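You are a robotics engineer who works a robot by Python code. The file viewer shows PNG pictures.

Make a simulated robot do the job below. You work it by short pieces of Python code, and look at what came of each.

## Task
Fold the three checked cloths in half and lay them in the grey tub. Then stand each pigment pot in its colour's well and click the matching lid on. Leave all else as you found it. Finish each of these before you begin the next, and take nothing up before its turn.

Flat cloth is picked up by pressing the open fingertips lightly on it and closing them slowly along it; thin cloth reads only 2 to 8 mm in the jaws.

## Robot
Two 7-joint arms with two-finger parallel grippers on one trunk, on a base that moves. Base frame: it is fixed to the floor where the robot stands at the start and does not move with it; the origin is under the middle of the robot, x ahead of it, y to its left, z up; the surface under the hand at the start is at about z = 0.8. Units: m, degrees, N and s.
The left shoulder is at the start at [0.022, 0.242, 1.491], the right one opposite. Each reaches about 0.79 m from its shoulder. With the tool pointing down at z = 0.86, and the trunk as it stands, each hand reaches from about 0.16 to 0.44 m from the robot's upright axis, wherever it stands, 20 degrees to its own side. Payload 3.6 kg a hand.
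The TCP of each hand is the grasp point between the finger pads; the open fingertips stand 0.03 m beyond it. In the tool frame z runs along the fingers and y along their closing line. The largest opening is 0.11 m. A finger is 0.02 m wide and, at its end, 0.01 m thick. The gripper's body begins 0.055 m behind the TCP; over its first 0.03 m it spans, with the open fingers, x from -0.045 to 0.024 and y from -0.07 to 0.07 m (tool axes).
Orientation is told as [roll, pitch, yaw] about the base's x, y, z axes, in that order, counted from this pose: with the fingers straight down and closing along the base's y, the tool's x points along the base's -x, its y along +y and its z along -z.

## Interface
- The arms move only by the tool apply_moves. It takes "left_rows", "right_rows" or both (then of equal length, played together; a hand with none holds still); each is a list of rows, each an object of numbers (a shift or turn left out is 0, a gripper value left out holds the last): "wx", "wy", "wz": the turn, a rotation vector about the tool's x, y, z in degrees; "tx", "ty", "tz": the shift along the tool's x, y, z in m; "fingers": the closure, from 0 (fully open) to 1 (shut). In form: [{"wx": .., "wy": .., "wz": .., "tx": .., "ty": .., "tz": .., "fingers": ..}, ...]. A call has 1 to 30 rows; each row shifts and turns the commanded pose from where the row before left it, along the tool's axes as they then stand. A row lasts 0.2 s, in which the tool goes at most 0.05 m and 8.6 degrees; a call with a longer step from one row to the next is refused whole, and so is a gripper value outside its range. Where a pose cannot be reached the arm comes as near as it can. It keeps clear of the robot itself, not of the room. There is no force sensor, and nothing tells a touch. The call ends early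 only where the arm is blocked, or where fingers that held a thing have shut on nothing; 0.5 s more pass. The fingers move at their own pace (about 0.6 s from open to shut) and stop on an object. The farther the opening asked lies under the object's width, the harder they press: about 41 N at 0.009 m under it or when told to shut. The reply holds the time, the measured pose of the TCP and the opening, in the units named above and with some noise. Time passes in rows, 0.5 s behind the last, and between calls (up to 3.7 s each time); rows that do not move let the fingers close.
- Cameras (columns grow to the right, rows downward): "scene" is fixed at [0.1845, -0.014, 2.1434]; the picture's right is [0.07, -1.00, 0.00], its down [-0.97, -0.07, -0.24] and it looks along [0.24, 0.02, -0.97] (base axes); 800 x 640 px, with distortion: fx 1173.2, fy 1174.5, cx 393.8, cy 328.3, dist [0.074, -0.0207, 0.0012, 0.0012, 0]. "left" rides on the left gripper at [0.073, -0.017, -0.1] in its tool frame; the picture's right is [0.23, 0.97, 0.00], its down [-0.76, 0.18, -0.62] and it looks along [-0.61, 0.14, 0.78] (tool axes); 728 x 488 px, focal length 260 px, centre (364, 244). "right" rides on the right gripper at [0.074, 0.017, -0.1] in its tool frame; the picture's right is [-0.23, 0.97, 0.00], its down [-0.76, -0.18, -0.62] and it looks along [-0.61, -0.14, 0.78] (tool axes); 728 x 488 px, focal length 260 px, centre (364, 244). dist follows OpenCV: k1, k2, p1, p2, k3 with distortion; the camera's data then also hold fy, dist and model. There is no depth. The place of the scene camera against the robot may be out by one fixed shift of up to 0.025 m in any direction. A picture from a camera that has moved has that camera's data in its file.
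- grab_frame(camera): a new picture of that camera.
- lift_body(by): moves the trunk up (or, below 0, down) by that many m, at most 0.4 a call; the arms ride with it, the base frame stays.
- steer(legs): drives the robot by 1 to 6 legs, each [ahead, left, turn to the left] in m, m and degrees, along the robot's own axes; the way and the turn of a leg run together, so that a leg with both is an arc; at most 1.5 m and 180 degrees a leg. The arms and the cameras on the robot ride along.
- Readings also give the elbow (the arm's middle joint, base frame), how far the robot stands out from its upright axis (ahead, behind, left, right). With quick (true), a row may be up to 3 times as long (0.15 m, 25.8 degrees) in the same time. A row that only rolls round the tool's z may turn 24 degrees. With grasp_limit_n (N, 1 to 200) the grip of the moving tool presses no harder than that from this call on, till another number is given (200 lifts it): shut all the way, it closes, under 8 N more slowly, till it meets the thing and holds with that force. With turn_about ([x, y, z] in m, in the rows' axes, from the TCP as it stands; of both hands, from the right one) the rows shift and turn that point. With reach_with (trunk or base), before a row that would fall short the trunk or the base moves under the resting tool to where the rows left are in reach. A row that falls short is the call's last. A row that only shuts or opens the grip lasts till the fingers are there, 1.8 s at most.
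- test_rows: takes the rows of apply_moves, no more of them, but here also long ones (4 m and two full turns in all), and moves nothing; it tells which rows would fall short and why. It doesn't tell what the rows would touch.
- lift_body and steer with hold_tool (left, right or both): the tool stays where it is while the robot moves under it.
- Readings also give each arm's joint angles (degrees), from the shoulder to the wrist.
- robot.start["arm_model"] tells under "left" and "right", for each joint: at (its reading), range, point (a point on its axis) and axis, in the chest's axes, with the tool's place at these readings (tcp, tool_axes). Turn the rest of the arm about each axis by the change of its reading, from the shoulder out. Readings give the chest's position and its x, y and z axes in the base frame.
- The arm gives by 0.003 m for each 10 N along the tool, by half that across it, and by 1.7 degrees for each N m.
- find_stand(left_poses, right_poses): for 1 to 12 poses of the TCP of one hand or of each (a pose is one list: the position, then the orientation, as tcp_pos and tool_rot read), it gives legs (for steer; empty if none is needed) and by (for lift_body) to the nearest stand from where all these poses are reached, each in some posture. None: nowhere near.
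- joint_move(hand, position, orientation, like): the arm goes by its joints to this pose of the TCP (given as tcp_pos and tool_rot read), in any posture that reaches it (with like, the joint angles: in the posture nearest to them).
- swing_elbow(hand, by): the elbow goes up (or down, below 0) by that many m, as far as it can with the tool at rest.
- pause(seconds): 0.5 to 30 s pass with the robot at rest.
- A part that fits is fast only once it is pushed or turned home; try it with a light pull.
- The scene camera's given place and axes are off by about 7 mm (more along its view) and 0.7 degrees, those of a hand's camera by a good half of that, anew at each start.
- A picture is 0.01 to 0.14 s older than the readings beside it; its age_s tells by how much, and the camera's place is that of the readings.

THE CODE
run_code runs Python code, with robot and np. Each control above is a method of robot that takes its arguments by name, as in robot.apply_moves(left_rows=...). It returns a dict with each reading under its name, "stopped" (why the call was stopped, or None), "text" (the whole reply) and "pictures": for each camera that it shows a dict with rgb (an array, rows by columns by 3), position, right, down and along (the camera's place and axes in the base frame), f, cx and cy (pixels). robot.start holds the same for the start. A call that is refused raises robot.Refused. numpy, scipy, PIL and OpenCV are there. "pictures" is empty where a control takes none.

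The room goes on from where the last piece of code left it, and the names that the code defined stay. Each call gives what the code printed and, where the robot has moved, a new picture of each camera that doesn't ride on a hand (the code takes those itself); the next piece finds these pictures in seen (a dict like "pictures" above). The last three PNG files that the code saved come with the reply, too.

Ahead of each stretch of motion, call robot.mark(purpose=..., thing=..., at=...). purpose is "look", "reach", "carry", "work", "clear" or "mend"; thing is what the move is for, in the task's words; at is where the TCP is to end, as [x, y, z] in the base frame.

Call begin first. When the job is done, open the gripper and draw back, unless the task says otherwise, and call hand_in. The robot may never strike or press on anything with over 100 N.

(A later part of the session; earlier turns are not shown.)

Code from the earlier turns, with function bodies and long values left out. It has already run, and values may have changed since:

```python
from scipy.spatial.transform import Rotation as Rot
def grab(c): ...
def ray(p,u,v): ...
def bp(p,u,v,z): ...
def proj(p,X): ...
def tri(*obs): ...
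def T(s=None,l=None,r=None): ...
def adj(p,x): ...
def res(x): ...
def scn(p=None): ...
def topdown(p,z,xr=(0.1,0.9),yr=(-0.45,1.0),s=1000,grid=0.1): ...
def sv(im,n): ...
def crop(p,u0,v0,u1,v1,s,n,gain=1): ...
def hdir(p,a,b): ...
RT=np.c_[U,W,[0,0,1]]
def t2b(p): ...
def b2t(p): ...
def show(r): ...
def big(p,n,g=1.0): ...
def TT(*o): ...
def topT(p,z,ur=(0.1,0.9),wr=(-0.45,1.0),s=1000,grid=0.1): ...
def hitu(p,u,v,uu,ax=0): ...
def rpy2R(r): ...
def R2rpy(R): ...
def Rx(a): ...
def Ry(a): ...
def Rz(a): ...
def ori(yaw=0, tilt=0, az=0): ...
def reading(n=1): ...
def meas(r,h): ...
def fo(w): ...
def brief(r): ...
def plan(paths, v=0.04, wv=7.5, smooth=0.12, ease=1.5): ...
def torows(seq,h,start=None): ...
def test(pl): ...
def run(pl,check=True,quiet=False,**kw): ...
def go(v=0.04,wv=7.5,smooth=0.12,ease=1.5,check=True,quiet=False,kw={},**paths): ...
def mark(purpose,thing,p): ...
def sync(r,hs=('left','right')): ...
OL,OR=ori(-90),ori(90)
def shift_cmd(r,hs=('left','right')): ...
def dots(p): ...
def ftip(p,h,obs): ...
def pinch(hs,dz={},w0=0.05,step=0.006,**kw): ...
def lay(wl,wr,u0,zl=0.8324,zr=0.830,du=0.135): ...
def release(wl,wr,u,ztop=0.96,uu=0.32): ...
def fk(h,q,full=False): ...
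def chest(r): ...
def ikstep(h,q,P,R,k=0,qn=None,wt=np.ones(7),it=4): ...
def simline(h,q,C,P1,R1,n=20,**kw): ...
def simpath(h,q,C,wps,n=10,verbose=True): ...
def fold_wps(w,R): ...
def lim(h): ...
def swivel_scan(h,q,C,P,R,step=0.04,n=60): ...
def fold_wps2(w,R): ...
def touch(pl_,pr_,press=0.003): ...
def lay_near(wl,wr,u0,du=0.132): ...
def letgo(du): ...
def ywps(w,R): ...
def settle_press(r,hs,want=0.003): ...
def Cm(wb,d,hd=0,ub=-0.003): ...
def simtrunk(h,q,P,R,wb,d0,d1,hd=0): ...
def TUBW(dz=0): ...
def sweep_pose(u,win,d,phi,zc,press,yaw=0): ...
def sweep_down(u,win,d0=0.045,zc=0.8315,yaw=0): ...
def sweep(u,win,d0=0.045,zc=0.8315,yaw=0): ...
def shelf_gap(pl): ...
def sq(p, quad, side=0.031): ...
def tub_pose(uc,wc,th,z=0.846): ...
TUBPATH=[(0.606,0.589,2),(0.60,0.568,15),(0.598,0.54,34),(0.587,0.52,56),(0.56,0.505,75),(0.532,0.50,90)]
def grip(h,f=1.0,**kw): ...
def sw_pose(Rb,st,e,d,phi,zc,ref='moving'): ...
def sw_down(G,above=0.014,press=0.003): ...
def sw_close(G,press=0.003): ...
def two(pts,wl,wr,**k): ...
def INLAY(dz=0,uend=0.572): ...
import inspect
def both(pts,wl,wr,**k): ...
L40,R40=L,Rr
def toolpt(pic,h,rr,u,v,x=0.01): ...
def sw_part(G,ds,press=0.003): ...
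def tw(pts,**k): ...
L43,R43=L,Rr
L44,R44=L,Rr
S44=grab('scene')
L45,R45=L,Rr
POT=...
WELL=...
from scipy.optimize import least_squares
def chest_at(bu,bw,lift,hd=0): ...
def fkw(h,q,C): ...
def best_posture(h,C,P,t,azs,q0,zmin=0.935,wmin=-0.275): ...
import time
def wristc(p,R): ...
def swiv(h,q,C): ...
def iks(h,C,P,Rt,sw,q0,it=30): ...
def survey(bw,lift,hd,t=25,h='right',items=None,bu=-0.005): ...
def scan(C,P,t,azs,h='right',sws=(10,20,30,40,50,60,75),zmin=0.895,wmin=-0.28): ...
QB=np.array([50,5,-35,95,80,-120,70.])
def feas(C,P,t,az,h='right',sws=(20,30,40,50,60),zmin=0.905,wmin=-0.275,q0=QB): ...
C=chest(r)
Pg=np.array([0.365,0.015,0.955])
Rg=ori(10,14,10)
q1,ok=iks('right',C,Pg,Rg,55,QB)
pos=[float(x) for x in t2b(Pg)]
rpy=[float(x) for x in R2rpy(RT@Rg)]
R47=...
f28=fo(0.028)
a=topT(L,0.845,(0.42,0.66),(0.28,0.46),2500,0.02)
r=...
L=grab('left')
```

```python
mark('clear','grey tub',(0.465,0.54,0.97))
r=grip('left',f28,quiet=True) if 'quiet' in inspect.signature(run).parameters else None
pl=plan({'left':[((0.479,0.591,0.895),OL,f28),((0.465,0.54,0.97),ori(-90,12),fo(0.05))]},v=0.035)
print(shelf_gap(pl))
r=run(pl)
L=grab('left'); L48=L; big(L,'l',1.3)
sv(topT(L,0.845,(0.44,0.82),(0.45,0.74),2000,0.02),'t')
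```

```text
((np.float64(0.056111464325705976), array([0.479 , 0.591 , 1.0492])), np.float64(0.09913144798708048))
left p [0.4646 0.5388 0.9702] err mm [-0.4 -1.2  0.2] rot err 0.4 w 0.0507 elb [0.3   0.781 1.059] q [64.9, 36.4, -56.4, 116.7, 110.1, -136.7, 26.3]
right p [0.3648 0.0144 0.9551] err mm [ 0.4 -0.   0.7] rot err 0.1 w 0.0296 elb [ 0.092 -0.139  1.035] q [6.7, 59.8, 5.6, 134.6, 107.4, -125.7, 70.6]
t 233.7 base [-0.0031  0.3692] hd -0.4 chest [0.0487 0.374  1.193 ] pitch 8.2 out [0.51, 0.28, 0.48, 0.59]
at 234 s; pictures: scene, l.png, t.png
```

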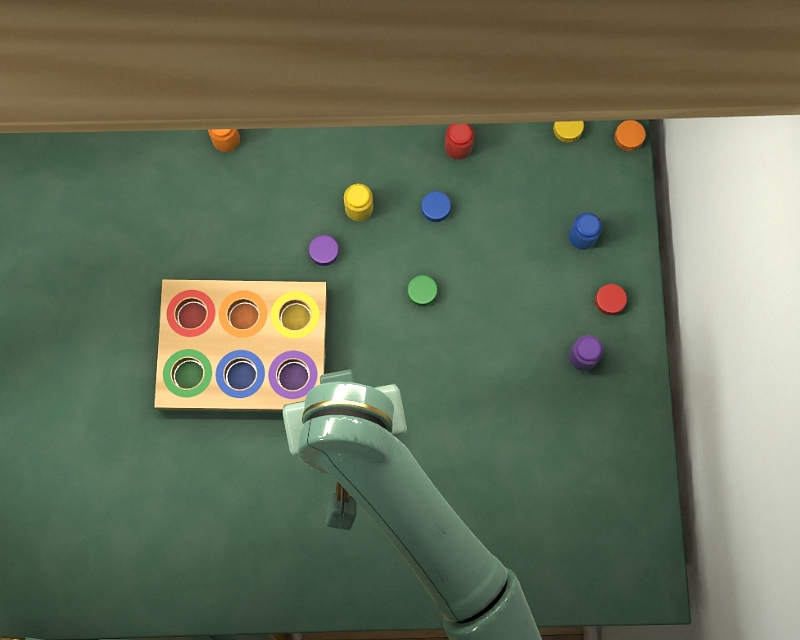

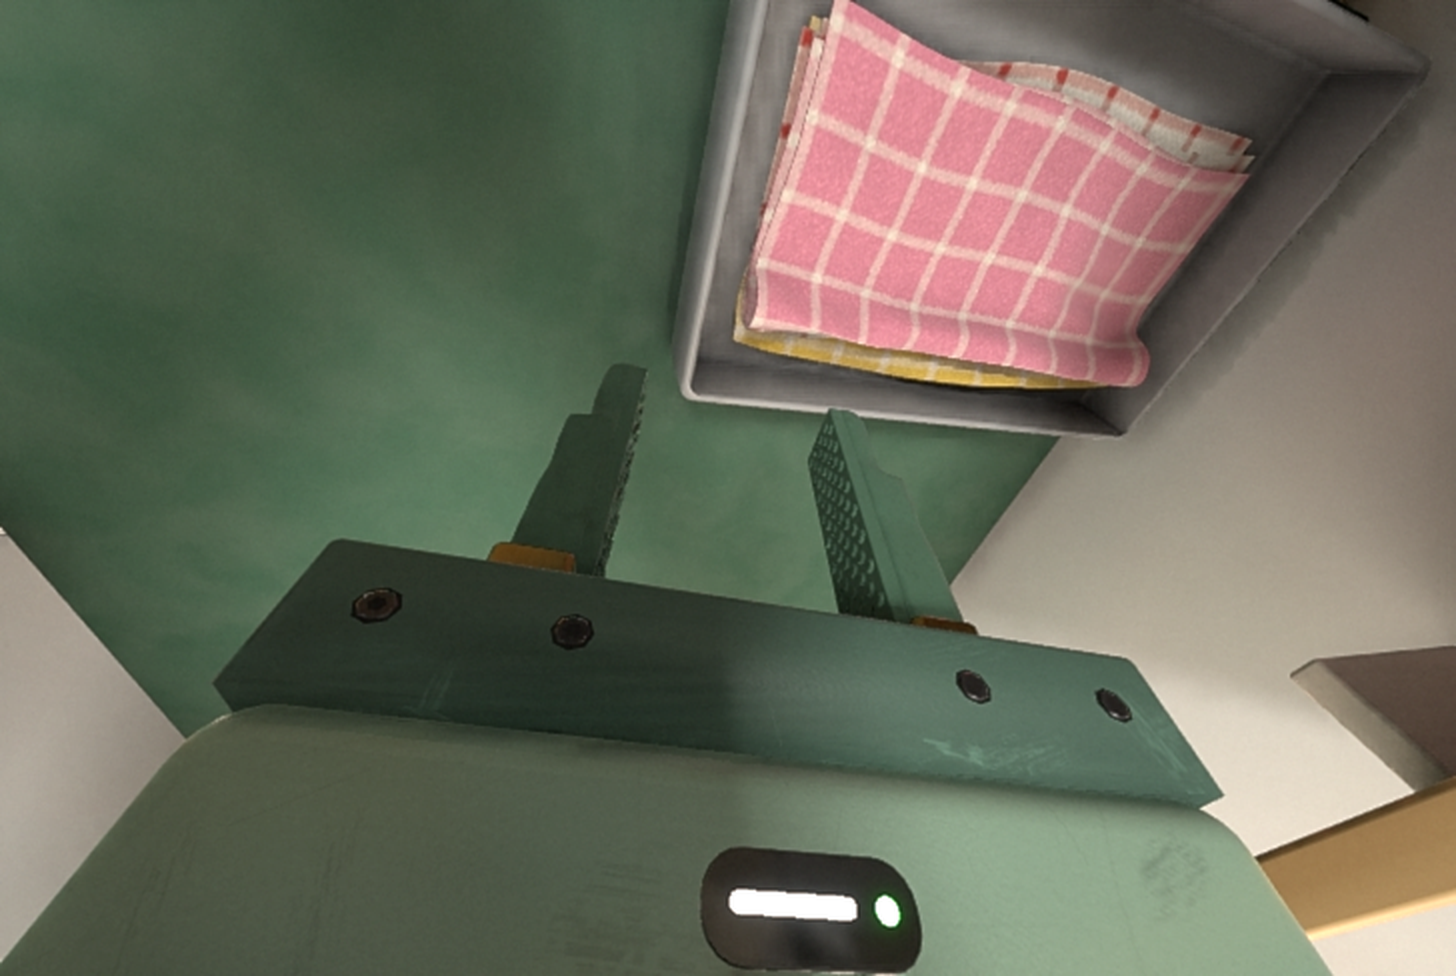

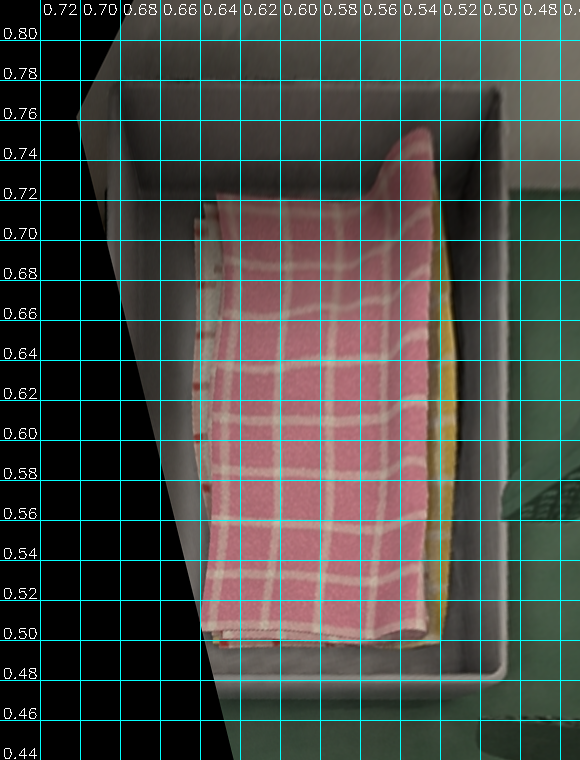

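```python
import cv2
from scipy.ndimage import map_coordinates, gaussian_filter
print([k for k in R47.keys()])
def camT(pic):
    p=b2t(np.array(pic['position'])); A=RT.T@np.c_[pic['right'],pic['down'],pic['along']]
    U,_,Vt=np.linalg.svd(A); return np.array(p),U@Vt
class Cam:
    def __init__(s,pic,dp=(0,0,0),dr=(0,0,0),world=(0,0,0)):
        p,A=camT(pic); s.pic=pic; s.p0,s.A0=p,A
        s.p=p+A@np.array(dp)+np.array(world); s.A=A@Rot.from_rotvec(dr).as_matrix(); s.f=pic['f']; s.cx=pic['cx']; s.cy=pic['cy']
    def pr(s,X):
        Y=(np.asarray(X,float)-s.p)@s.A; return np.stack([s.cx+s.f*Y[...,0]/Y[...,2],s.cy+s.f*Y[...,1]/Y[...,2]],-1)
    def ray(s,uv):
        uv=np.asarray(uv,float); d=np.stack([(uv[...,0]-s.cx)/s.f,(uv[...,1]-s.cy)/s.f,np.ones(uv.shape[:-1])],-1)@s.A.T; return d/np.linalg.norm(d,axis=-1,keepdims=True)
    def hit(s,uv,val,ax=2):
        d=s.ray(uv); return s.p+d*((val-s.p[ax])/d[...,ax])[...,None]
def circ(c,r,n=72,a0=0,a1=360):
    a=np.radians(np.linspace(a0,a1,n,endpoint=(a1-a0)%360!=0)); return np.c_[c[0]+r*np.cos(a),c[1]+r*np.sin(a),np.full(n,c[2])]
def overlay(pic,curves,box,s,name=None,gain=1.0,flip=False):
    u0,v0,u1,v1=[int(x) for x in box]; u0=max(u0,0);v0=max(v0,0);u1=min(u1,pic['rgb'].shape[1]);v1=min(v1,pic['rgb'].shape[0])
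    im=np.clip(pic['rgb'][v0:v1,u0:u1]*float(gain),0,255).astype('u1'); im=cv2.resize(im,None,fx=s,fy=s,interpolation=cv2.INTER_CUBIC)
    for cv,col in curves:
        for x,y in np.asarray(cv).reshape(-1,2):
            if np.isfinite(x) and abs(x)<5000 and abs(y)<5000: cv2.circle(im,(int(round((x-u0+0.5)*s)),int(round((y-v0+0.5)*s))),1,col,-1)
    if flip: im=np.ascontiguousarray(im[::-1,::-1])
    if name: sv(im,name)
    return im
c=Cam(R47)
cs=[(c.pr(circ((u,w,0.824),0.0275)),(255,255,255)) for u,w in WELL.values()]+[(c.pr(circ((*POT['green'],0.802),0.0175)),(255,0,0)),(c.pr(circ((*POT['green'],0.84),0.0175)),(255,0,0))]
overlay(R47,cs,(300,40,620,260),4,'r');
print(proj(R47,t2b(np.array([0.435,0.086,0.824]))), c.pr([0.435,0.086,0.824]))
```

```text
['position', 'right', 'down', 'along', 'f', 'cx', 'cy', 'age_s', 'rgb', 'r']
[[431.2347 175.7521]] [431.2429 175.746 ]
at 234 s; pictures: r.png
```

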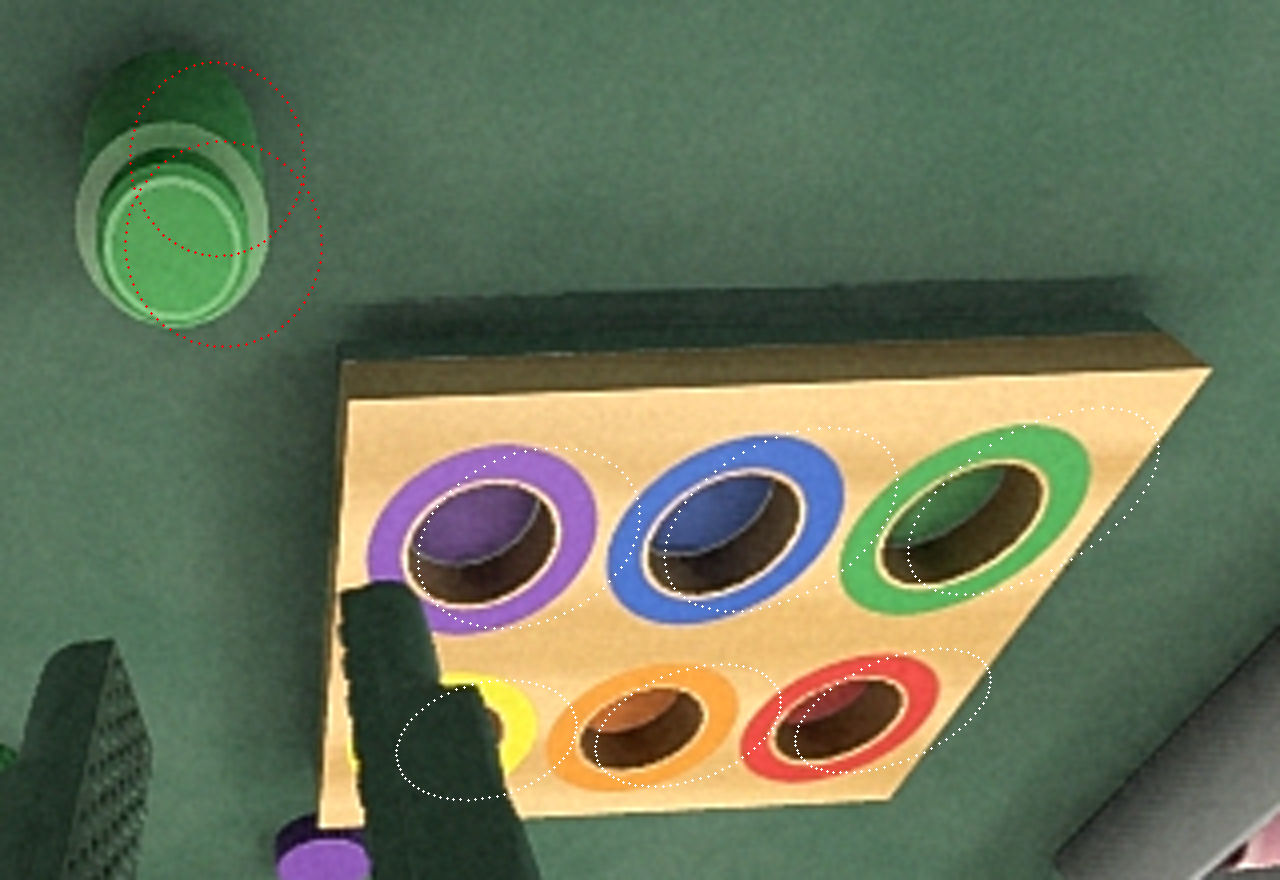

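```python
def prep(pic):
    if 'sm' not in pic:
        im=np.sqrt(pic['rgb'].astype(float)/255)
        pic['sm']=np.stack([gaussian_filter(im[...,k],0.6) for k in range(3)],-1)
    return pic['sm']
def edges(pic,uv,rng,closed=True,wts=(1,1,1)):
    im=prep(pic); t=np.gradient(uv,axis=0); t/=np.linalg.norm(t,axis=1,keepdims=True)+1e-9; n=np.c_[t[:,1],-t[:,0]]
    s=np.arange(-rng-0.75,rng+0.76,0.25)
    acc=0
    for dt in (-0.7,0,0.7):
        P=uv[:,None,:]+n[:,None,:]*s[None,:,None]+t[:,None,:]*dt
        acc=acc+np.stack([map_coordinates(im[...,k],[P[...,1],P[...,0]],order=1,mode='nearest') for k in range(3)],-1)/3
    g=np.linalg.norm((acc[:,6:]-acc[:,:-6])*np.array(wts),axis=-1); ss=s[3:-3]
    gw=g*np.exp(-0.5*(ss/(1.5*rng))**2)
    i=gw.argmax(1); ii=np.clip(i,1,len(ss)-2); k=np.arange(len(uv))
    a,b,c_=g[k,ii-1],g[k,ii],g[k,ii+1]; d=np.clip(0.5*(a-c_)/(a-2*b+c_-1e-9),-1,1)
    off=ss[ii]+d*0.25; ok=(i>0)&(i<len(ss)-1)&(uv[:,0]>2)&(uv[:,0]<im.shape[1]-3)&(uv[:,1]>2)&(uv[:,1]<im.shape[0]-3)
    return uv+n*off[:,None],n,np.where(ok,b,0)
def efit(model,x0,scale,rngs=(6,4,2.5,1.5,1.2),prior=None,thr=0.03,verbose=True):
    x=np.array(x0,float); scale=np.array(scale,float)
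    for rng in rngs:
        cur=model(x); E=[]
        for it in cur:
            pic,uv=it[0],it[1]; q,n,st=edges(pic,uv,rng); w=np.clip(st/thr-0.5,0,1)
            if len(it)>2 and it[2] is not None: w=w*it[2]
            E.append((q,n,w))
        def res(y):
            xx=x+y*scale
            o=[(((it[1]-q)*n).sum(1))*w for it,(q,n,w) in zip(model(xx),E)]
            if prior is not None: o.append(np.asarray(prior(xx)))
            return np.concatenate(o)
        s=least_squares(res,np.zeros(len(x)),loss='cauchy',f_scale=max(0.35,rng/4),diff_step=None,x_scale=1.0)
        x=x+s.x*scale
    rr=s.fun[np.abs(s.fun)>1e-9]
    if verbose: print('fit: n',len(rr),'median |res| px %.2f'%np.median(np.abs(rr)))
    return x
NAMES=['green','blue','purple','red','orange','yellow']
def wells(u0,w0,th,du,dw):
    o={}; c,s=np.cos(th),np.sin(th)
    for k,nm in enumerate(NAMES):
        a=(-0.5 if k<3 else 0.5)*du; b=(1-k%3)*dw
        o[nm]=np.array([u0+c*a-s*b,w0+s*a+c*b])
    return o
res_t={}
for nm,pic,x0 in (('R47',R47,(0.4735,0.139)),('R44',R44,(0.473,0.145)),('R43',R43,(0.473,0.145)),('L44',L44,(0.473,0.145))):
    cam=Cam(pic)
    def model(x):
        W=wells(x[0],x[1],x[2],x[3],x[4]); return [(pic,cam.pr(circ((*W[k],0.824),x[5],48))) for k in NAMES]
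    x=efit(model,[*x0,-0.01,0.074,0.0625,0.0275],[1e-3,1e-3,1e-2,1e-3,1e-3,1e-3],rngs=(7,5,3,2,1.5,1.2))
    print(nm,np.round(x,4),np.round(cam.p,3)); res_t[nm]=x
    uv=np.vstack([m[1] for m in model(x)]); lo=uv.min(0)-15; hi=uv.max(0)+15
    res_t[nm+'im']=overlay(pic,[(uv,(0,0,0))],(*lo,*hi),3)
H=max(res_t[k+'im'].shape[0] for k in ('R47','R44','R43','L44'))
sv(np.hstack([np.pad(res_t[k+'im'],((0,H-res_t[k+'im'].shape[0]),(0,0),(0,0))) for k in ('R47','R44','R43','L44')]),'r')
```

```text
fit: n 187 median |res| px 0.36
R47 [ 0.4714  0.1397 -0.0331  0.0732  0.0614  0.0232] [0.267 0.015 1.034]
fit: n 200 median |res| px 0.35
R44 [ 0.4746  0.1465 -0.051   0.0722  0.0628  0.0231] [0.209 0.066 1.071]
fit: n 192 median |res| px 0.41
R43 [ 0.479   0.1469 -0.0363  0.0741  0.062   0.0234] [0.201 0.025 1.003]
fit: n 158 median |res| px 0.37
L44 [ 0.4768  0.1407 -0.0367  0.0968  0.0611  0.0294] [0.209 0.38  1.073]
at 234 s; pictures: none, as the robot has not moved
```

```python
def edges(pic,uv,rng,cdir=None):
    im=prep(pic); t=np.gradient(uv,axis=0); t/=np.linalg.norm(t,axis=1,keepdims=True)+1e-9; n=np.c_[t[:,1],-t[:,0]]
    if cdir is not None:   # make normals point away from the curve's centroid
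        n*=np.sign(((uv-uv.mean(0))*n).sum())
    s=np.arange(-rng-0.75,rng+0.76,0.25); acc=0
    for dt in (-0.7,0,0.7):
        P=uv[:,None,:]+n[:,None,:]*s[None,:,None]+t[:,None,:]*dt
        acc=acc+np.stack([map_coordinates(im[...,k],[P[...,1],P[...,0]],order=1,mode='nearest') for k in range(3)],-1)/3
    D=acc[:,6:]-acc[:,:-6]; g=np.linalg.norm(D,axis=-1)
    if cdir is not None:
        cd=np.array(cdir,float); cd/=np.linalg.norm(cd); p=D@cd; g=np.maximum(p,0)*(np.maximum(p,0)/(g+1e-6))**4
    ss=s[3:-3]; gw=g*np.exp(-0.5*(ss/(1.5*rng))**2)
    i=gw.argmax(1); ii=np.clip(i,1,len(ss)-2); k=np.arange(len(uv))
    a,b,c_=g[k,ii-1],g[k,ii],g[k,ii+1]; d=np.clip(0.5*(a-c_)/(a-2*b+c_-1e-9),-1,1)
    off=ss[ii]+d*0.25; ok=(i>0)&(i<len(ss)-1)&(uv[:,0]>2)&(uv[:,0]<im.shape[1]-3)&(uv[:,1]>2)&(uv[:,1]<im.shape[0]-3)
    return uv+n*off[:,None],n,np.where(ok,b,0)
def efit(model,x0,scale,rngs=(6,4,2.5,1.5,1.2),prior=None,thr=0.03,verbose=True):
    x=np.array(x0,float); scale=np.array(scale,float)
    for rng in rngs:
        cur=model(x); E=[]
        for it in cur:
            pic,uv=it[0],it[1]; q,n,st=edges(pic,uv,rng,it[3] if len(it)>3 else None); w=np.clip(st/thr-0.5,0,1)
            if len(it)>2 and it[2] is not None: w=w*it[2]
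            E.append((q,n,w))
        def res(y):
            xx=x+y*scale
            o=[(((it[1]-q)*n).sum(1))*w for it,(q,n,w) in zip(model(xx),E)]
            if prior is not None: o.append(np.asarray(prior(xx)))
            return np.concatenate(o)
        s=least_squares(res,np.zeros(len(x)),loss='cauchy',f_scale=max(0.35,rng/4))
        x=x+s.x*scale
    rr=s.fun[np.abs(s.fun)>1e-9]
    if verbose: print('fit: n',len(rr),'median |res| px %.2f'%np.median(np.abs(rr)))
    return x
cam=Cam(R44); W=wells(0.475,0.1465,-0.015,0.074,0.0625)
def samp(pic,uv): return np.median(np.stack([map_coordinates(prep(pic)[...,k],[uv[:,1],uv[:,0]],order=1) for k in range(3)],-1),0)
wood=samp(R44,cam.pr(np.c_[np.full(20,0.475),np.linspace(0.07,0.22,20),np.full(20,0.824)]))
CD={k:wood-samp(R44,cam.pr(circ((*W[k],0.824),0.025))) for k in NAMES}; print(wood,{k:np.round(v,2) for k,v in CD.items()})
ims=[]
for nm,pic,x0 in (('R47',R47,(0.4735,0.139)),('R44',R44,(0.475,0.146)),('R43',R43,(0.477,0.146)),('L44',L44,(0.475,0.142))):
    cam=Cam(pic)
    def model(x):
        W=wells(x[0],x[1],x[2],x[3],x[4]); return [(pic,cam.pr(circ((*W[k],0.824),x[5],48)),None,CD[k]) for k in NAMES]
    x=efit(model,[*x0,-0.01,0.074,0.0625,0.029],[1e-3,1e-3,1e-2,1e-3,1e-3,1e-3],rngs=(5,3,2,1.5,1.2))
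    print(nm,np.round(x,4),np.round(cam.p,3)); res_t[nm]=x
    uv=np.vstack([m[1] for m in model(x)]); lo=uv.min(0)-10; hi=uv.max(0)+10
    ims.append(overlay(pic,[(uv,(0,0,0))],(*lo,*hi),3))
H=max(i.shape[0] for i in ims); print([i.shape for i in ims])
sv(np.hstack([np.pad(i,((0,H-i.shape[0]),(0,0),(0,0))) for i in ims[:3]]),'r')
```

```text
[0.9326 0.8409 0.6656] {'green': array([0.18, 0.02, 0.04]), 'blue': array([ 0.2 ,  0.1 , -0.15]), 'purple': array([ 0.17,  0.22, -0.15]), 'red': array([0.01, 0.15, 0.09]), 'orange': array([-0.04,  0.04,  0.09]), 'yellow': array([-0.06, -0.1 ,  0.13])}
fit: n 248 median |res| px 0.16
R47 [ 0.4736  0.1344 -0.0374  0.0724  0.0616  0.0284] [0.267 0.015 1.034]
fit: n 288 median |res| px 0.20
R44 [ 0.4802  0.1437 -0.0423  0.0723  0.0623  0.0287] [0.209 0.066 1.071]
fit: n 278 median |res| px 0.22
R43 [ 0.4843  0.1442 -0.0486  0.0736  0.0633  0.0291] [0.201 0.025 1.003]
fit: n 243 median |res| px 0.17
L44 [ 0.4765  0.1325 -0.0363  0.0719  0.0617  0.028 ] [0.209 0.38  1.073]
[(339, 615, 3), (522, 483, 3), (483, 567, 3), (312, 360, 3)]
at 234 s; pictures: r.png
```

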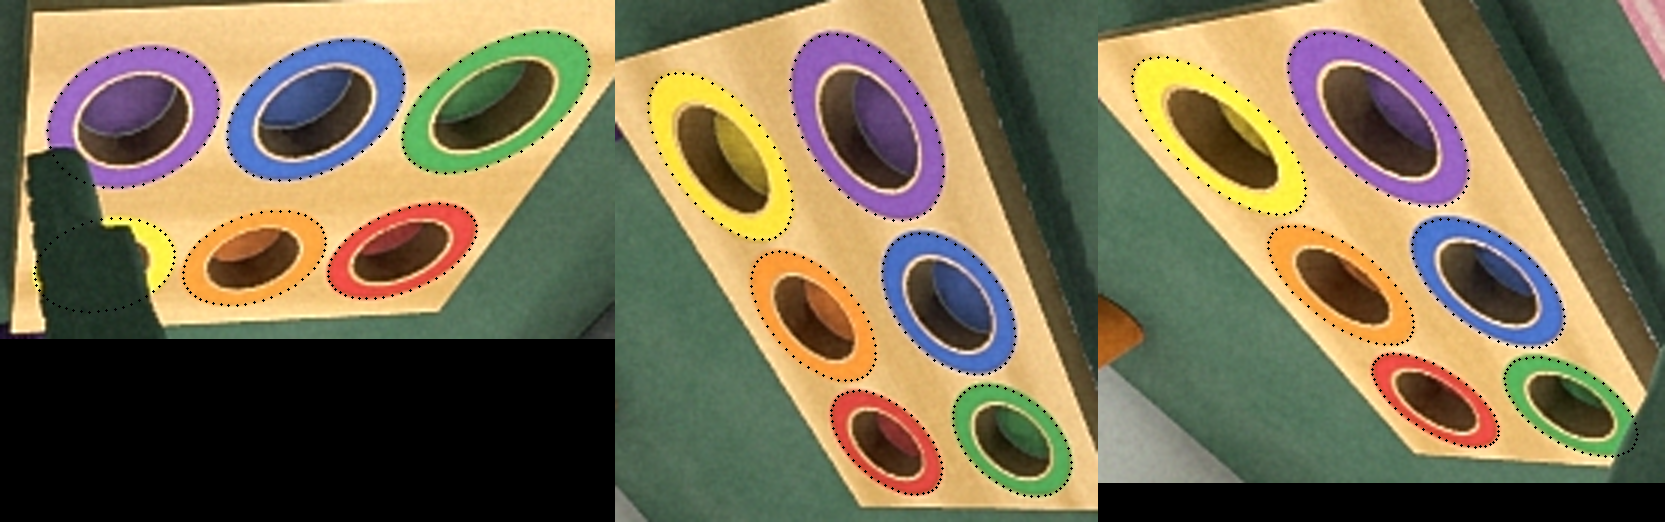

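```python
Sc=scn(S44)
def sproj(X): 
    X=np.atleast_2d(X); return np.asarray(proj(Sc,np.array([t2b(x) for x in X]))).reshape(-1,2)
def model(x):
    W=wells(x[0],x[1],x[2],x[3],x[4]); return [(S44,sproj(circ((*W[k],0.832),x[5],40)),None,CD[k]) for k in NAMES]
xs=efit(model,[0.472,0.148,-0.035,0.072,0.062,0.028],[1e-3,1e-3,1e-2,1e-3,1e-3,1e-3],rngs=(5,3,2,1.2)); print('scene',np.round(xs,4))
L49=grab('left'); R49=grab('right')
views=[('right',R47,0),('right',R44,1),('right',R43,1),('left',L44,1),('left',L43,1)]
# per-view: 3 shift + 3 rot ; per-stand shift(2)+yaw ; per-cam 6
def unpack(x):
    return x[:7],x[7:13],x[13:19],x[19:21],x[21:].reshape(-1,6)
def cams(x):
    T,cr,cl,st,pv=unpack(x); o=[]
    for (h,pic,s),v in zip(views,pv):
        c=cr if h=='right' else cl
        o.append(Cam(pic,c[:3],c[3:]+v[3:],v[:3]+(np.r_[st,0] if s else 0)))
    return o
def model(x):
    T=x[:7]; W=wells(*T[:5]); return [(c.pic,c.pr(circ((*W[k],T[6]),T[5],32)),None,CD[k]) for c in cams(x) for k in NAMES]
def prior(x):
    T,cr,cl,st,pv=unpack(x)
    return 0.3*np.r_[cr[:3]/0.0025,cr[3:]/0.005,cl[:3]/0.0025,cl[3:]/0.005,st/0.004,(pv[:,:3]/0.002).ravel(),(pv[:,3:]/0.004).ravel()]
x0=np.r_[0.4735,0.1344,-0.037,0.0724,0.0616,0.0284,0.824,np.zeros(12),0,0,np.zeros(6*len(views))]
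x0[21+6:21+8]=[-0.0066,-0.0093]; x0[21+12:21+14]=[-0.0107,-0.0098]; x0[21+18:21+20]=[-0.003,0.002]; x0[21+24:21+26]=[-0.005,0.002]
sc=np.r_[1e-3,1e-3,1e-2,1e-3,1e-3,1e-3,1e-3,[1e-3]*3,[3e-3]*3,[1e-3]*3,[3e-3]*3,1e-3,1e-3,([1e-3]*3+[3e-3]*3)*len(views)]
t0=time.time(); xb=efit(model,x0,sc,rngs=(4,2,1.2),prior=prior); print(time.time()-t0)
T,cr,cl,st,pv=unpack(xb); print('T',np.round(T,4)); print('cr',np.round(cr,4)); print('cl',np.round(cl,4)); print('st',np.round(st,4)); print(np.round(pv,4))
```

```text
fit: n 240 median |res| px 0.19
scene [ 0.4673  0.1439 -0.0364  0.0715  0.0609  0.0281]
fit: n 890 median |res| px 0.14
1.3351657390594482
T [ 0.4634  0.1348 -0.0387  0.0692  0.0597  0.0273  0.8303]
cr [ 0.0013 -0.0004 -0.0002  0.0089  0.0067  0.0019]
cl [-0.0001 -0.0002 -0.0001 -0.0044 -0.0075 -0.0012]
st [-0.0028 -0.0024]
[[ 0.0005  0.0005 -0.0003  0.0021  0.0024  0.0009]
 [ 0.0003 -0.001  -0.0004  0.0002 -0.0009  0.0013]
 [-0.0008  0.0003  0.0007 -0.0002  0.0009 -0.0011]
 [ 0.0005 -0.0001 -0.0001 -0.0003 -0.0011 -0.0004]
 [-0.0006  0.0002  0.0001 -0.0017 -0.0007 -0.0004]]
at 234 s; pictures: none, as the robot has not moved
```

```python
CC=cams(xb); CR,CL=cr.copy(),cl.copy(); TR=T.copy(); W=wells(*TR[:5]); print({k:np.round(v,4) for k,v in W.items()})
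c47,c44,c43=CC[0],CC[1],CC[2]
# radial profile of wells at top plane
for c in (c47,c44,c43):
    rs=np.arange(0.014,0.021,0.00025); prof=[]
    for rr in rs:
        uv=np.vstack([c.pr(circ((*W[k],TR[6]),rr,60)) for k in ('purple','blue')])
        prof.append(np.mean(map_coordinates(c.pic['rgb'][...,1].astype(float),[uv[:,1],uv[:,0]],order=1)))
    print([f'{a*1000:.2f}:{b:.0f}' for a,b in zip(rs,prof)][::1])
def pot_curves(c,u,w,z0,R,hs,rn,hn,rt,ht):
    return [c.pr(circ((u,w,z0),R)),c.pr(circ((u,w,z0+hs),R)),c.pr(circ((u,w,z0+hs),rn)),c.pr(circ((u,w,z0+hn),rn)),c.pr(circ((u,w,z0+ht),rt))]
for c,uv in ((c47,(343.5,101)),(c43,(183,61))):
    print([np.round(c.hit(uv,z),4) for z in (0.84,0.85,0.86)])
a=overlay(R47,[],(305,40,385,130),10); b=overlay(R43,[],(155,15,255,105),10)
sv(np.hstack([a,b]),'r')
```

```text
{'green': array([0.4311, 0.1958]), 'blue': array([0.4288, 0.1361]), 'purple': array([0.4265, 0.0764]), 'red': array([0.5003, 0.1932]), 'orange': array([0.498 , 0.1334]), 'yellow': array([0.4957, 0.0737])}
['14.00:62', '14.25:62', '14.50:62', '14.75:62', '15.00:62', '15.25:61', '15.50:61', '15.75:60', '16.00:60', '16.25:62', '16.50:66', '16.75:73', '17.00:84', '17.25:103', '17.50:127', '17.75:153', '18.00:178', '18.25:196', '18.50:202', '18.75:198', '19.00:183', '19.25:165', '19.50:146', '19.75:131', '20.00:120', '20.25:114', '20.50:111', '20.75:110', '21.00:110']
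['14.00:57', '14.25:58', '14.50:58', '14.75:58', '15.00:57', '15.25:57', '15.50:58', '15.75:58', '16.00:60', '16.25:63', '16.50:67', '16.75:74', '17.00:85', '17.25:100', '17.50:117', '17.75:137', '18.00:156', '18.25:172', '18.50:179', '18.75:179', '19.00:171', '19.25:156', '19.50:141', '19.75:127', '20.00:116', '20.25:108', '20.50:104', '20.75:103', '21.00:102']
['14.00:58', '14.25:58', '14.50:58', '14.75:58', '15.00:58', '15.25:59', '15.50:59', '15.75:60', '16.00:63', '16.25:66', '16.50:71', '16.75:78', '17.00:89', '17.25:104', '17.50:123', '17.75:146', '18.00:167', '18.25:182', '18.50:191', '18.75:189', '19.00:179', '19.25:165', '19.50:150', '19.75:135', '20.00:124', '20.25:116', '20.50:111', '20.75:109', '21.00:107']
[array([0.3482, 0.0106, 0.84  ]), array([0.344 , 0.0109, 0.85  ]), array([0.3399, 0.0112, 0.86  ])]
[array([0.35  , 0.0071, 0.84  ]), array([0.3406, 0.0081, 0.85  ]), array([0.3311, 0.009 , 0.86  ])]
at 234 s; pictures: r.png
```

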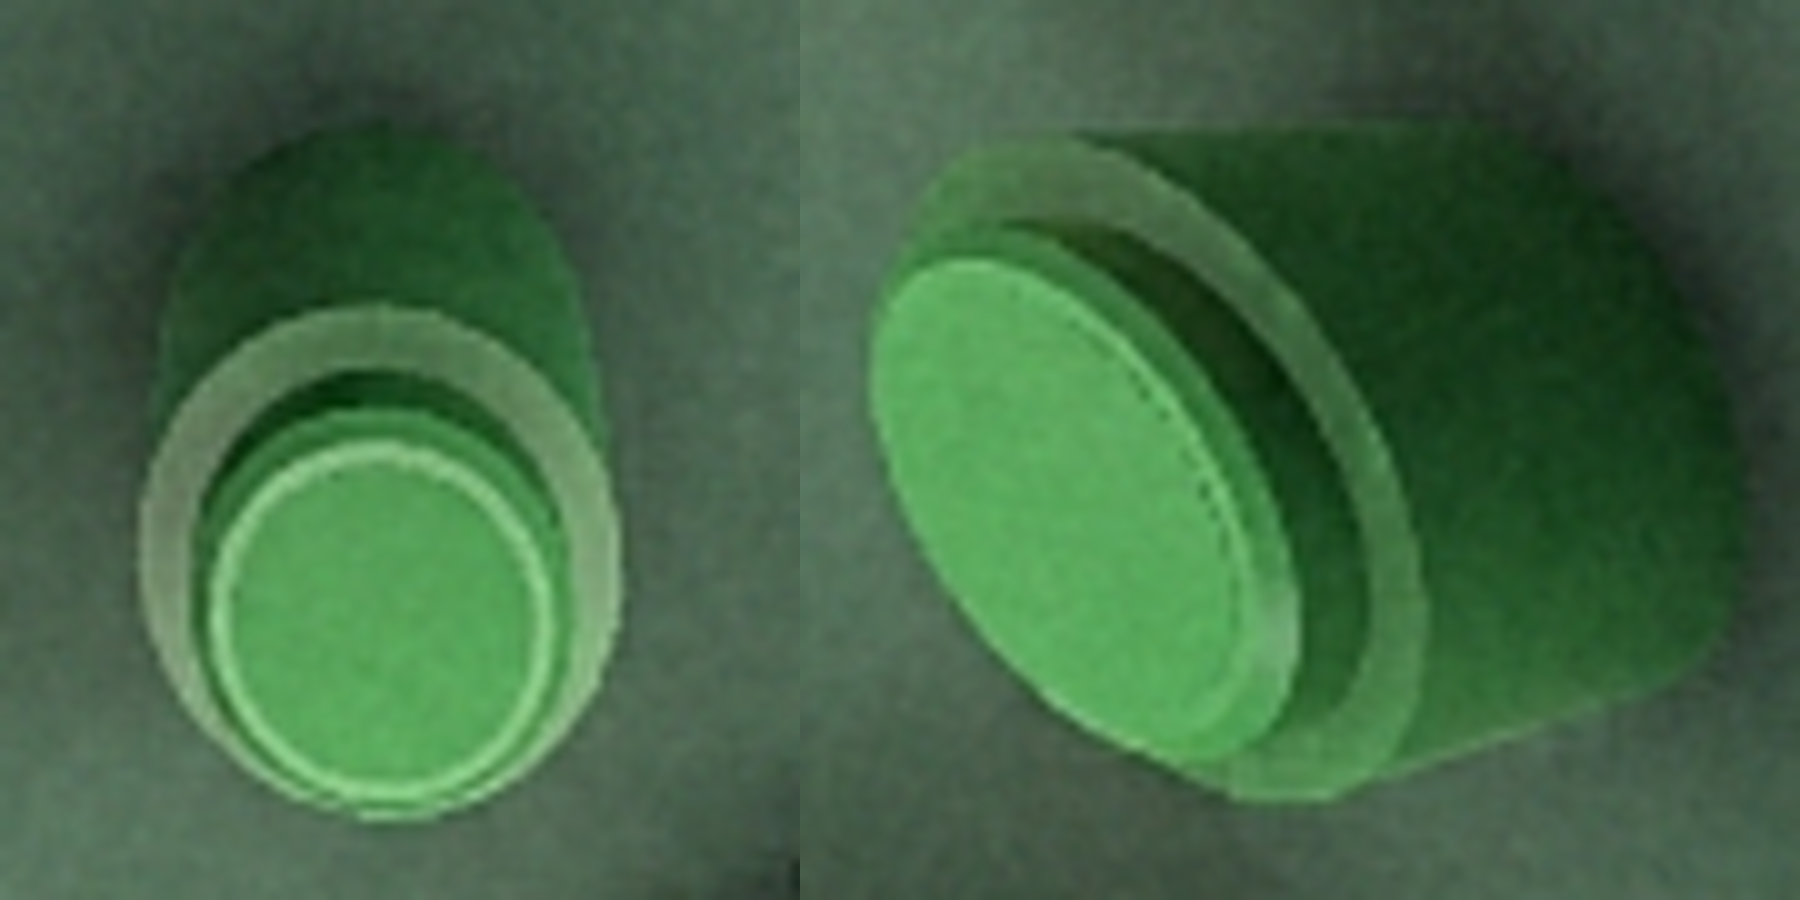

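```python
def facing(c,u,w,R):
    d=c.p[:2]-np.array([u,w]); a=np.degrees(np.arctan2(d[1],d[0])); h=np.degrees(np.arccos(min(0.999,R/np.linalg.norm(d)))); return a,h
def vline(u,w,R,a,z0,z1,n=10):
    a=np.radians(a); return np.c_[np.full(n,u+R*np.cos(a)),np.full(n,w+R*np.sin(a)),np.linspace(z0,z1,n)]
def potcurves(c,u,w,z0,D,parts='bsSnNt',zlo=0.0):
    R,hs,rn,hn,rt,ht=D; a,h=facing(c,u,w,R); o=[]
    if 'b' in parts: o.append(circ((u,w,z0),R,24,a-h,a+h))
    if 's' in parts: o+= [vline(u,w,R,a-h,z0+zlo+0.002,z0+hs-0.002),vline(u,w,R,a+h,z0+zlo+0.002,z0+hs-0.002)]
    if 'S' in parts: o.append(circ((u,w,z0+hs),R,36,a-115,a+115))
    if 'n' in parts: o.append(circ((u,w,z0+hs),rn,18,a-65,a+65))
    if 'N' in parts: o.append(circ((u,w,z0+hn),rn,18,a-65,a+65))
    if 't' in parts: o.append(circ((u,w,z0+ht),rt,36))
    return [c.pr(x) for x in o]
def model(x):
    return [(R47,uv) for uv in potcurves(c47,x[0],x[1],0.800,x[4:])]+[(R43,uv) for uv in potcurves(c43,x[2],x[3],0.800,x[4:])]
x0=[0.3445,0.0108,0.342,0.008,0.0168,0.041,0.0135,0.047,0.012,0.049]
def showm(model,x,boxes,s,name='r',gain=1.0):
    ims=[]
    for pic,box in boxes:
        ims.append(overlay(pic,[(m[1],(255,0,255)) for m in model(x) if m[0] is pic],box,s,gain=gain))
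    H=max(i.shape[0] for i in ims); sv(np.hstack([np.pad(i,((0,H-i.shape[0]),(0,0),(0,0))) for i in ims]),name)
bx=[(R47,(305,40,385,130)),(R43,(155,15,255,105))]
showm(model,x0,bx,8,'r0')
xp=efit(model,x0,[1e-3]*10,rngs=(1.8,1.5,1.2,1.0,1.0),thr=0.015); print(np.round(xp,4)); showm(model,xp,bx,8)
```

```text
fit: n 237 median |res| px 0.21
[0.347  0.0102 0.3447 0.0082 0.0171 0.0372 0.0143 0.0409 0.0118 0.0453]
at 234 s; pictures: r0.png, r.png
```

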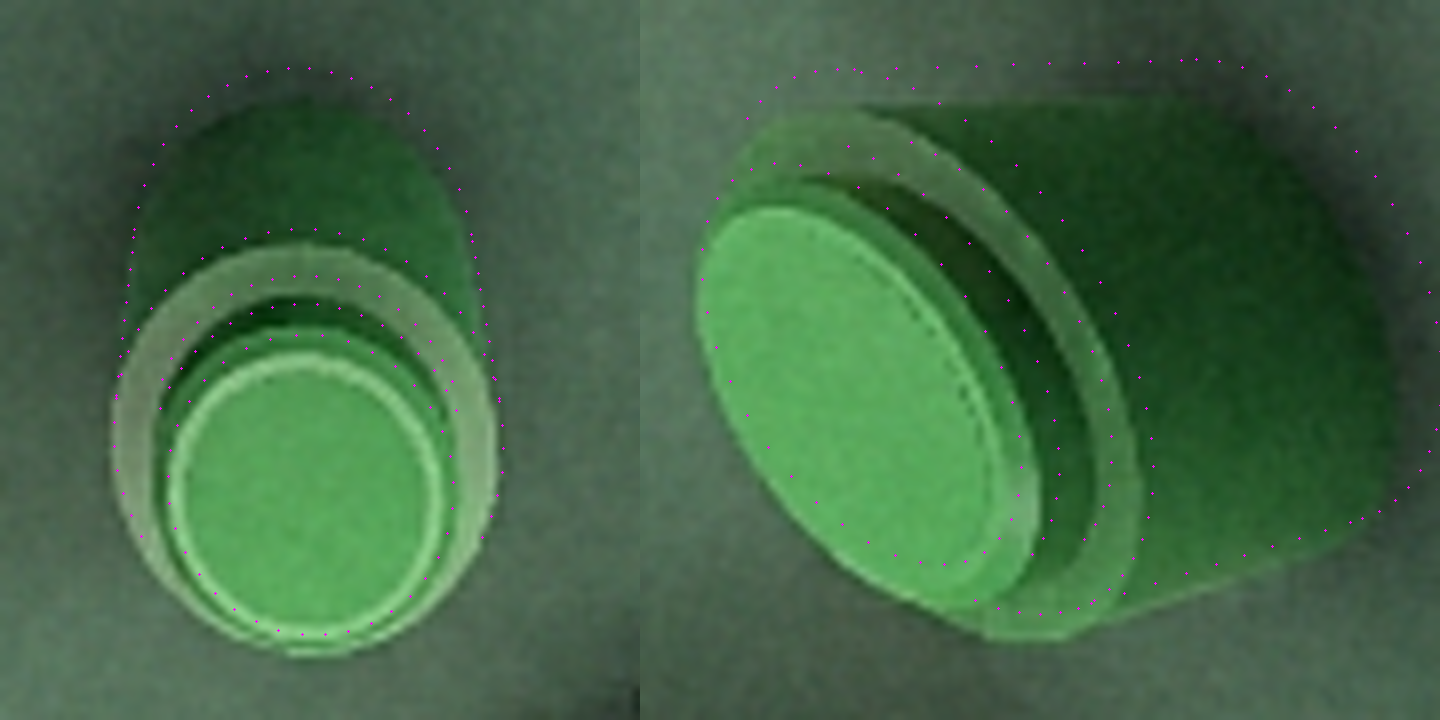

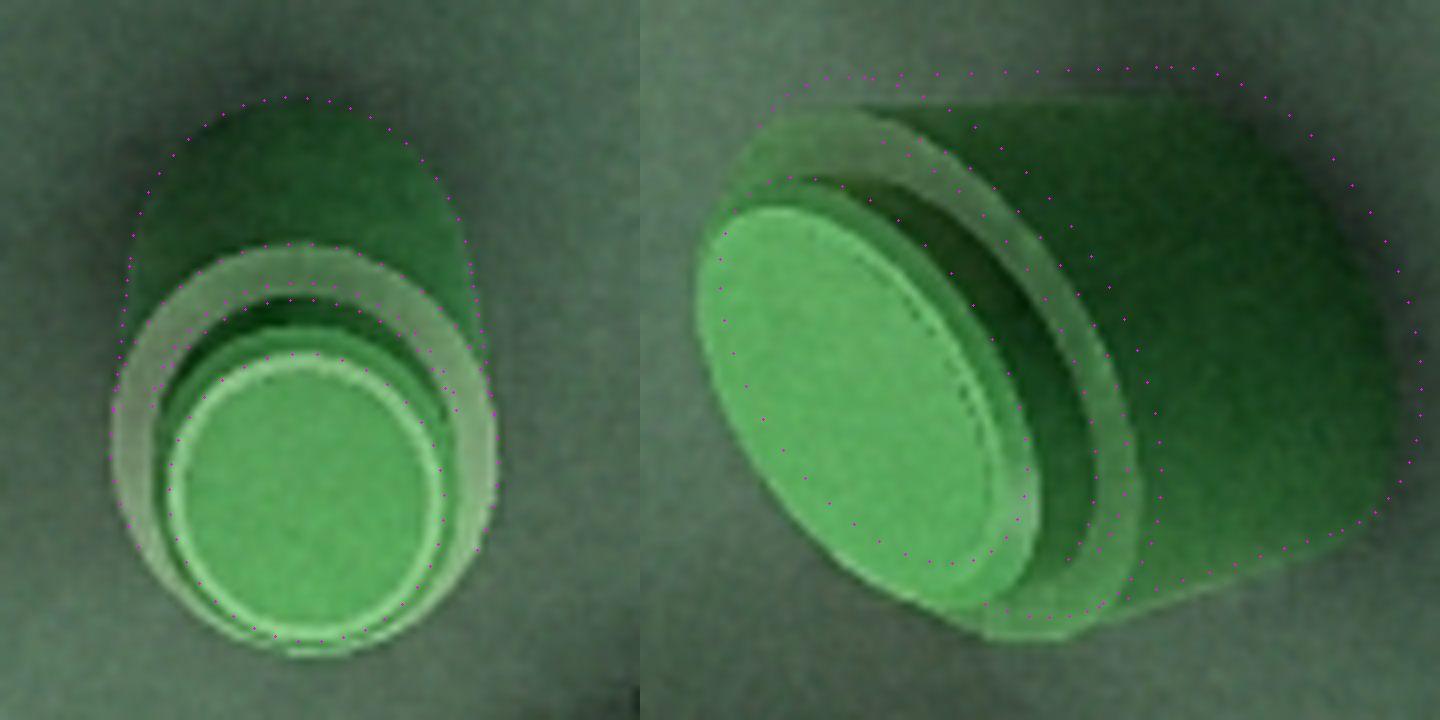

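```python
x0=[0.347,0.0102,0.3468,0.0103,0.0168,0.0372,0.0135,0.044,0.0118,0.046]
xp=efit(model,x0,[1e-3]*10,rngs=(2,1.5,1.2,1.0,1.0),thr=0.015); print(np.round(xp,4)); showm(model,xp,bx,8)
```

```text
fit: n 288 median |res| px 0.13
[0.3472 0.0102 0.3481 0.0093 0.0171 0.0368 0.0133 0.0433 0.012  0.0451]
at 234 s; pictures: r.png
```

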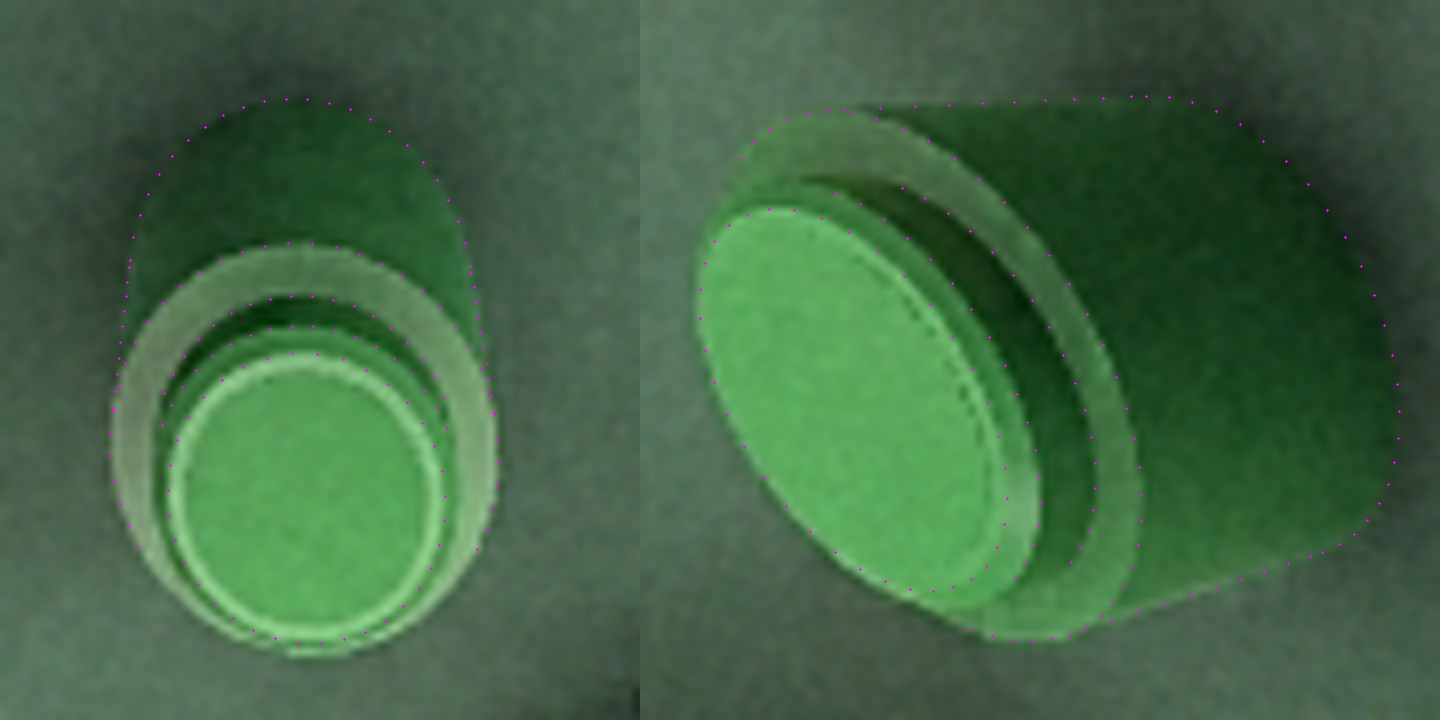

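```python
PD=xp[4:].copy()
def model(x):
    o=[]
    for c in (c47,c44,c43):
        for k in ('purple','blue'):
            a,h=facing(c,*W[k],0.0178)
            o.append((c.pic,c.pr(circ((*W[k],TR[6]-x[0]),0.0178,16,a+180-40,a+180+40))))
    return o
xd=efit(model,[0.02],[1e-3],rngs=(3,2,1.2)); print('depth',xd)
th=TR[2]; ex=np.array([np.cos(th),np.sin(th),0]); ey=np.array([-np.sin(th),np.cos(th),0]); O=np.array([TR[0],TR[1],0])
def line(a,b0,b1,z,n=30): return O+a*ex+np.linspace(b0,b1,n)[:,None]*ey+np.array([0,0,z])
print([np.round((c47.hit(np.array(p)/2,TR[6])-O)@np.c_[ex,ey],4) for p in ((774,280),(1206,264),(1045,479),(759,494))])
def model2(x):
    return [(c.pic,c.pr(line(x[0],-0.08,0.06,z))) for c in (c47,c44,c43) for z in (TR[6],x[1],x[2])]
xe=efit(model2,[-0.0775,0.812,0.80],[1e-3]*3,rngs=(2,1.5,1.0),thr=0.015); print(xe)
showm(lambda x:model(xd)+model2(xe),None,[(R47,(375,105,500,210)),(R43,(140,110,260,230))],6,gain=1.5)
```

```text
fit: n 96 median |res| px 0.23
depth [0.0159]
[array([-0.0738, -0.094 ]), array([-0.074 ,  0.0952]), array([0.0739, 0.0956]), array([ 0.0743, -0.0938])]
fit: n 220 median |res| px 0.24
[-0.0747  0.805   0.7964]
at 234 s; pictures: r.png
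```

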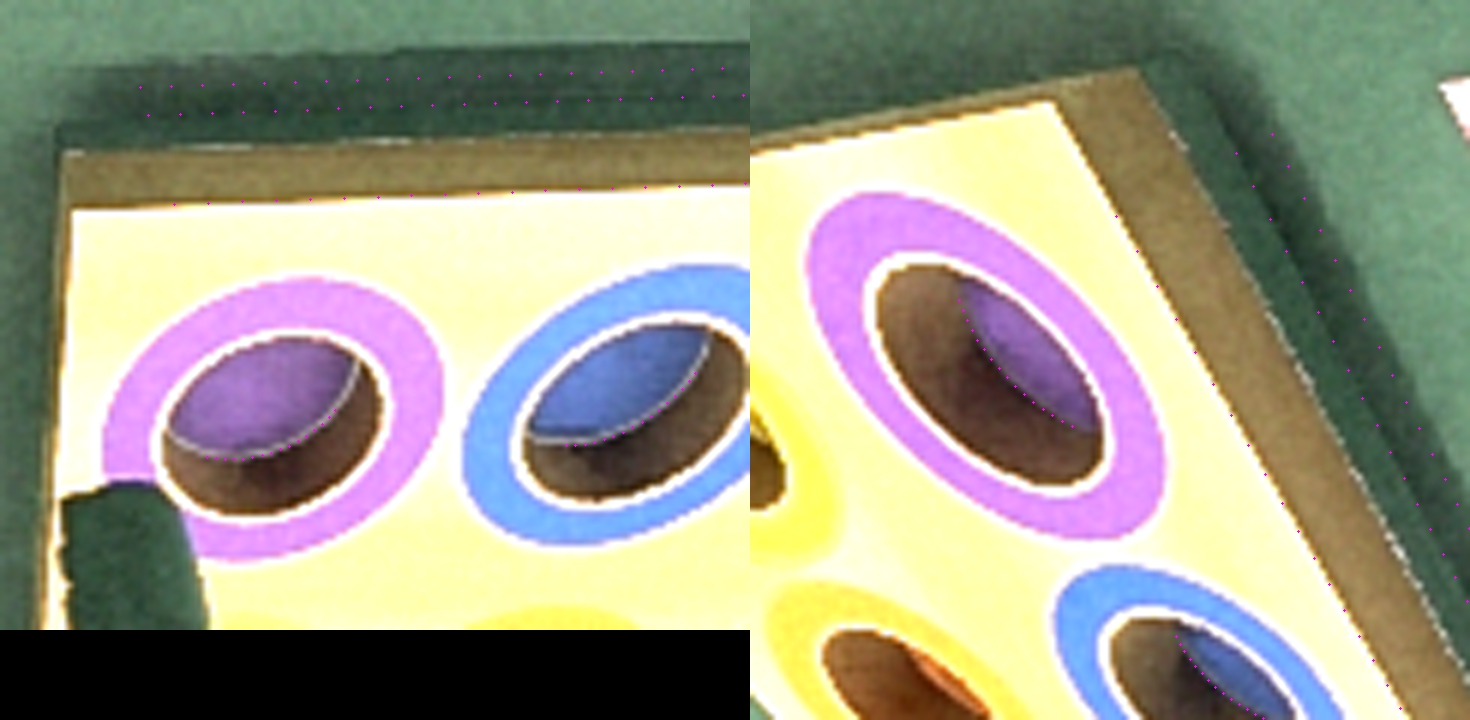

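```python
xe=efit(model2,[-0.074,0.8145,0.8045],[1e-3]*3,rngs=(2,1.5,1.0),thr=0.012); print(xe, TR[6]-xe[1:])
showm(lambda x:model2(xe),None,[(R47,(375,105,500,160)),(R43,(190,110,270,200))],7,gain=2.0)
```

```text
fit: n 258 median |res| px 0.27
[-0.0746  0.8133  0.8049] [0.017  0.0254]
at 234 s; pictures: r.png
```

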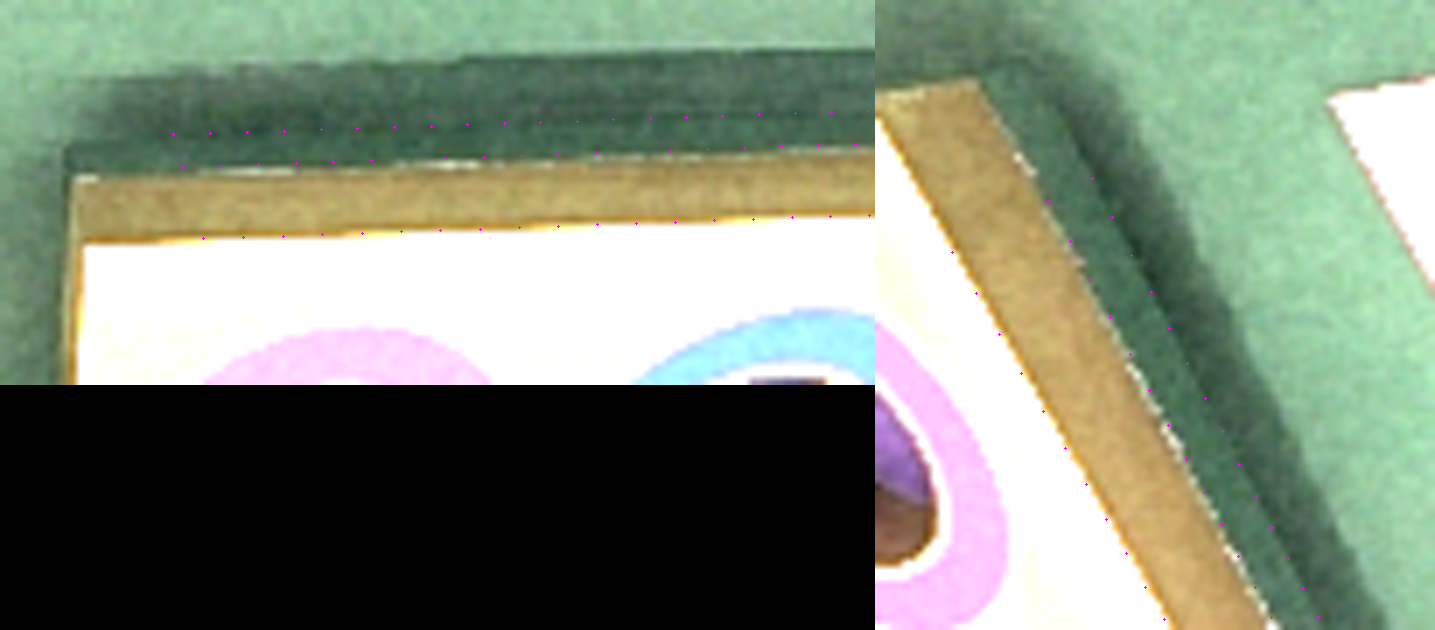

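```python
print(robot.start['pictures'].keys())
cands=[(k,v) for k,v in globals().items() if isinstance(v,dict) and 'rgb' in v and k.startswith('R') and v['rgb'].shape[0]==488]
print([(k, (v['r'].get('right_width') if isinstance(v.get('r'),dict) else None)) for k,v in cands])
R0=robot.start['pictures'].get('right')
ims=[]
for pic in ([R0] if R0 is not None else [])+[R43,R40,R45]:
    ims.append(overlay(pic,[],(190,150,520,310),4,gain=1.4))
sv(np.vstack(ims[:2]),'r'); sv(np.vstack(ims[2:]),'r2')
```

```text
dict_keys(['scene', 'right', 'left'])
[('R0', None), ('R1', None), ('R2', None), ('R3', None), ('R4', None), ('R5', None), ('R6', None), ('R7', None), ('R8', None), ('R9', None), ('R10', None), ('R11', None), ('R12', None), ('R13', None), ('R14', None), ('R15', None), ('R16', None), ('R17', None), ('R18', None), ('R27', None), ('R28', None), ('R39', None), ('R40', None), ('R41', None), ('R42', None), ('R43', None), ('R44', None), ('R45', None), ('Rr', None), ('R46', None), ('R47', None), ('R49', None)]
at 234 s; pictures: r.png, r2.png
```

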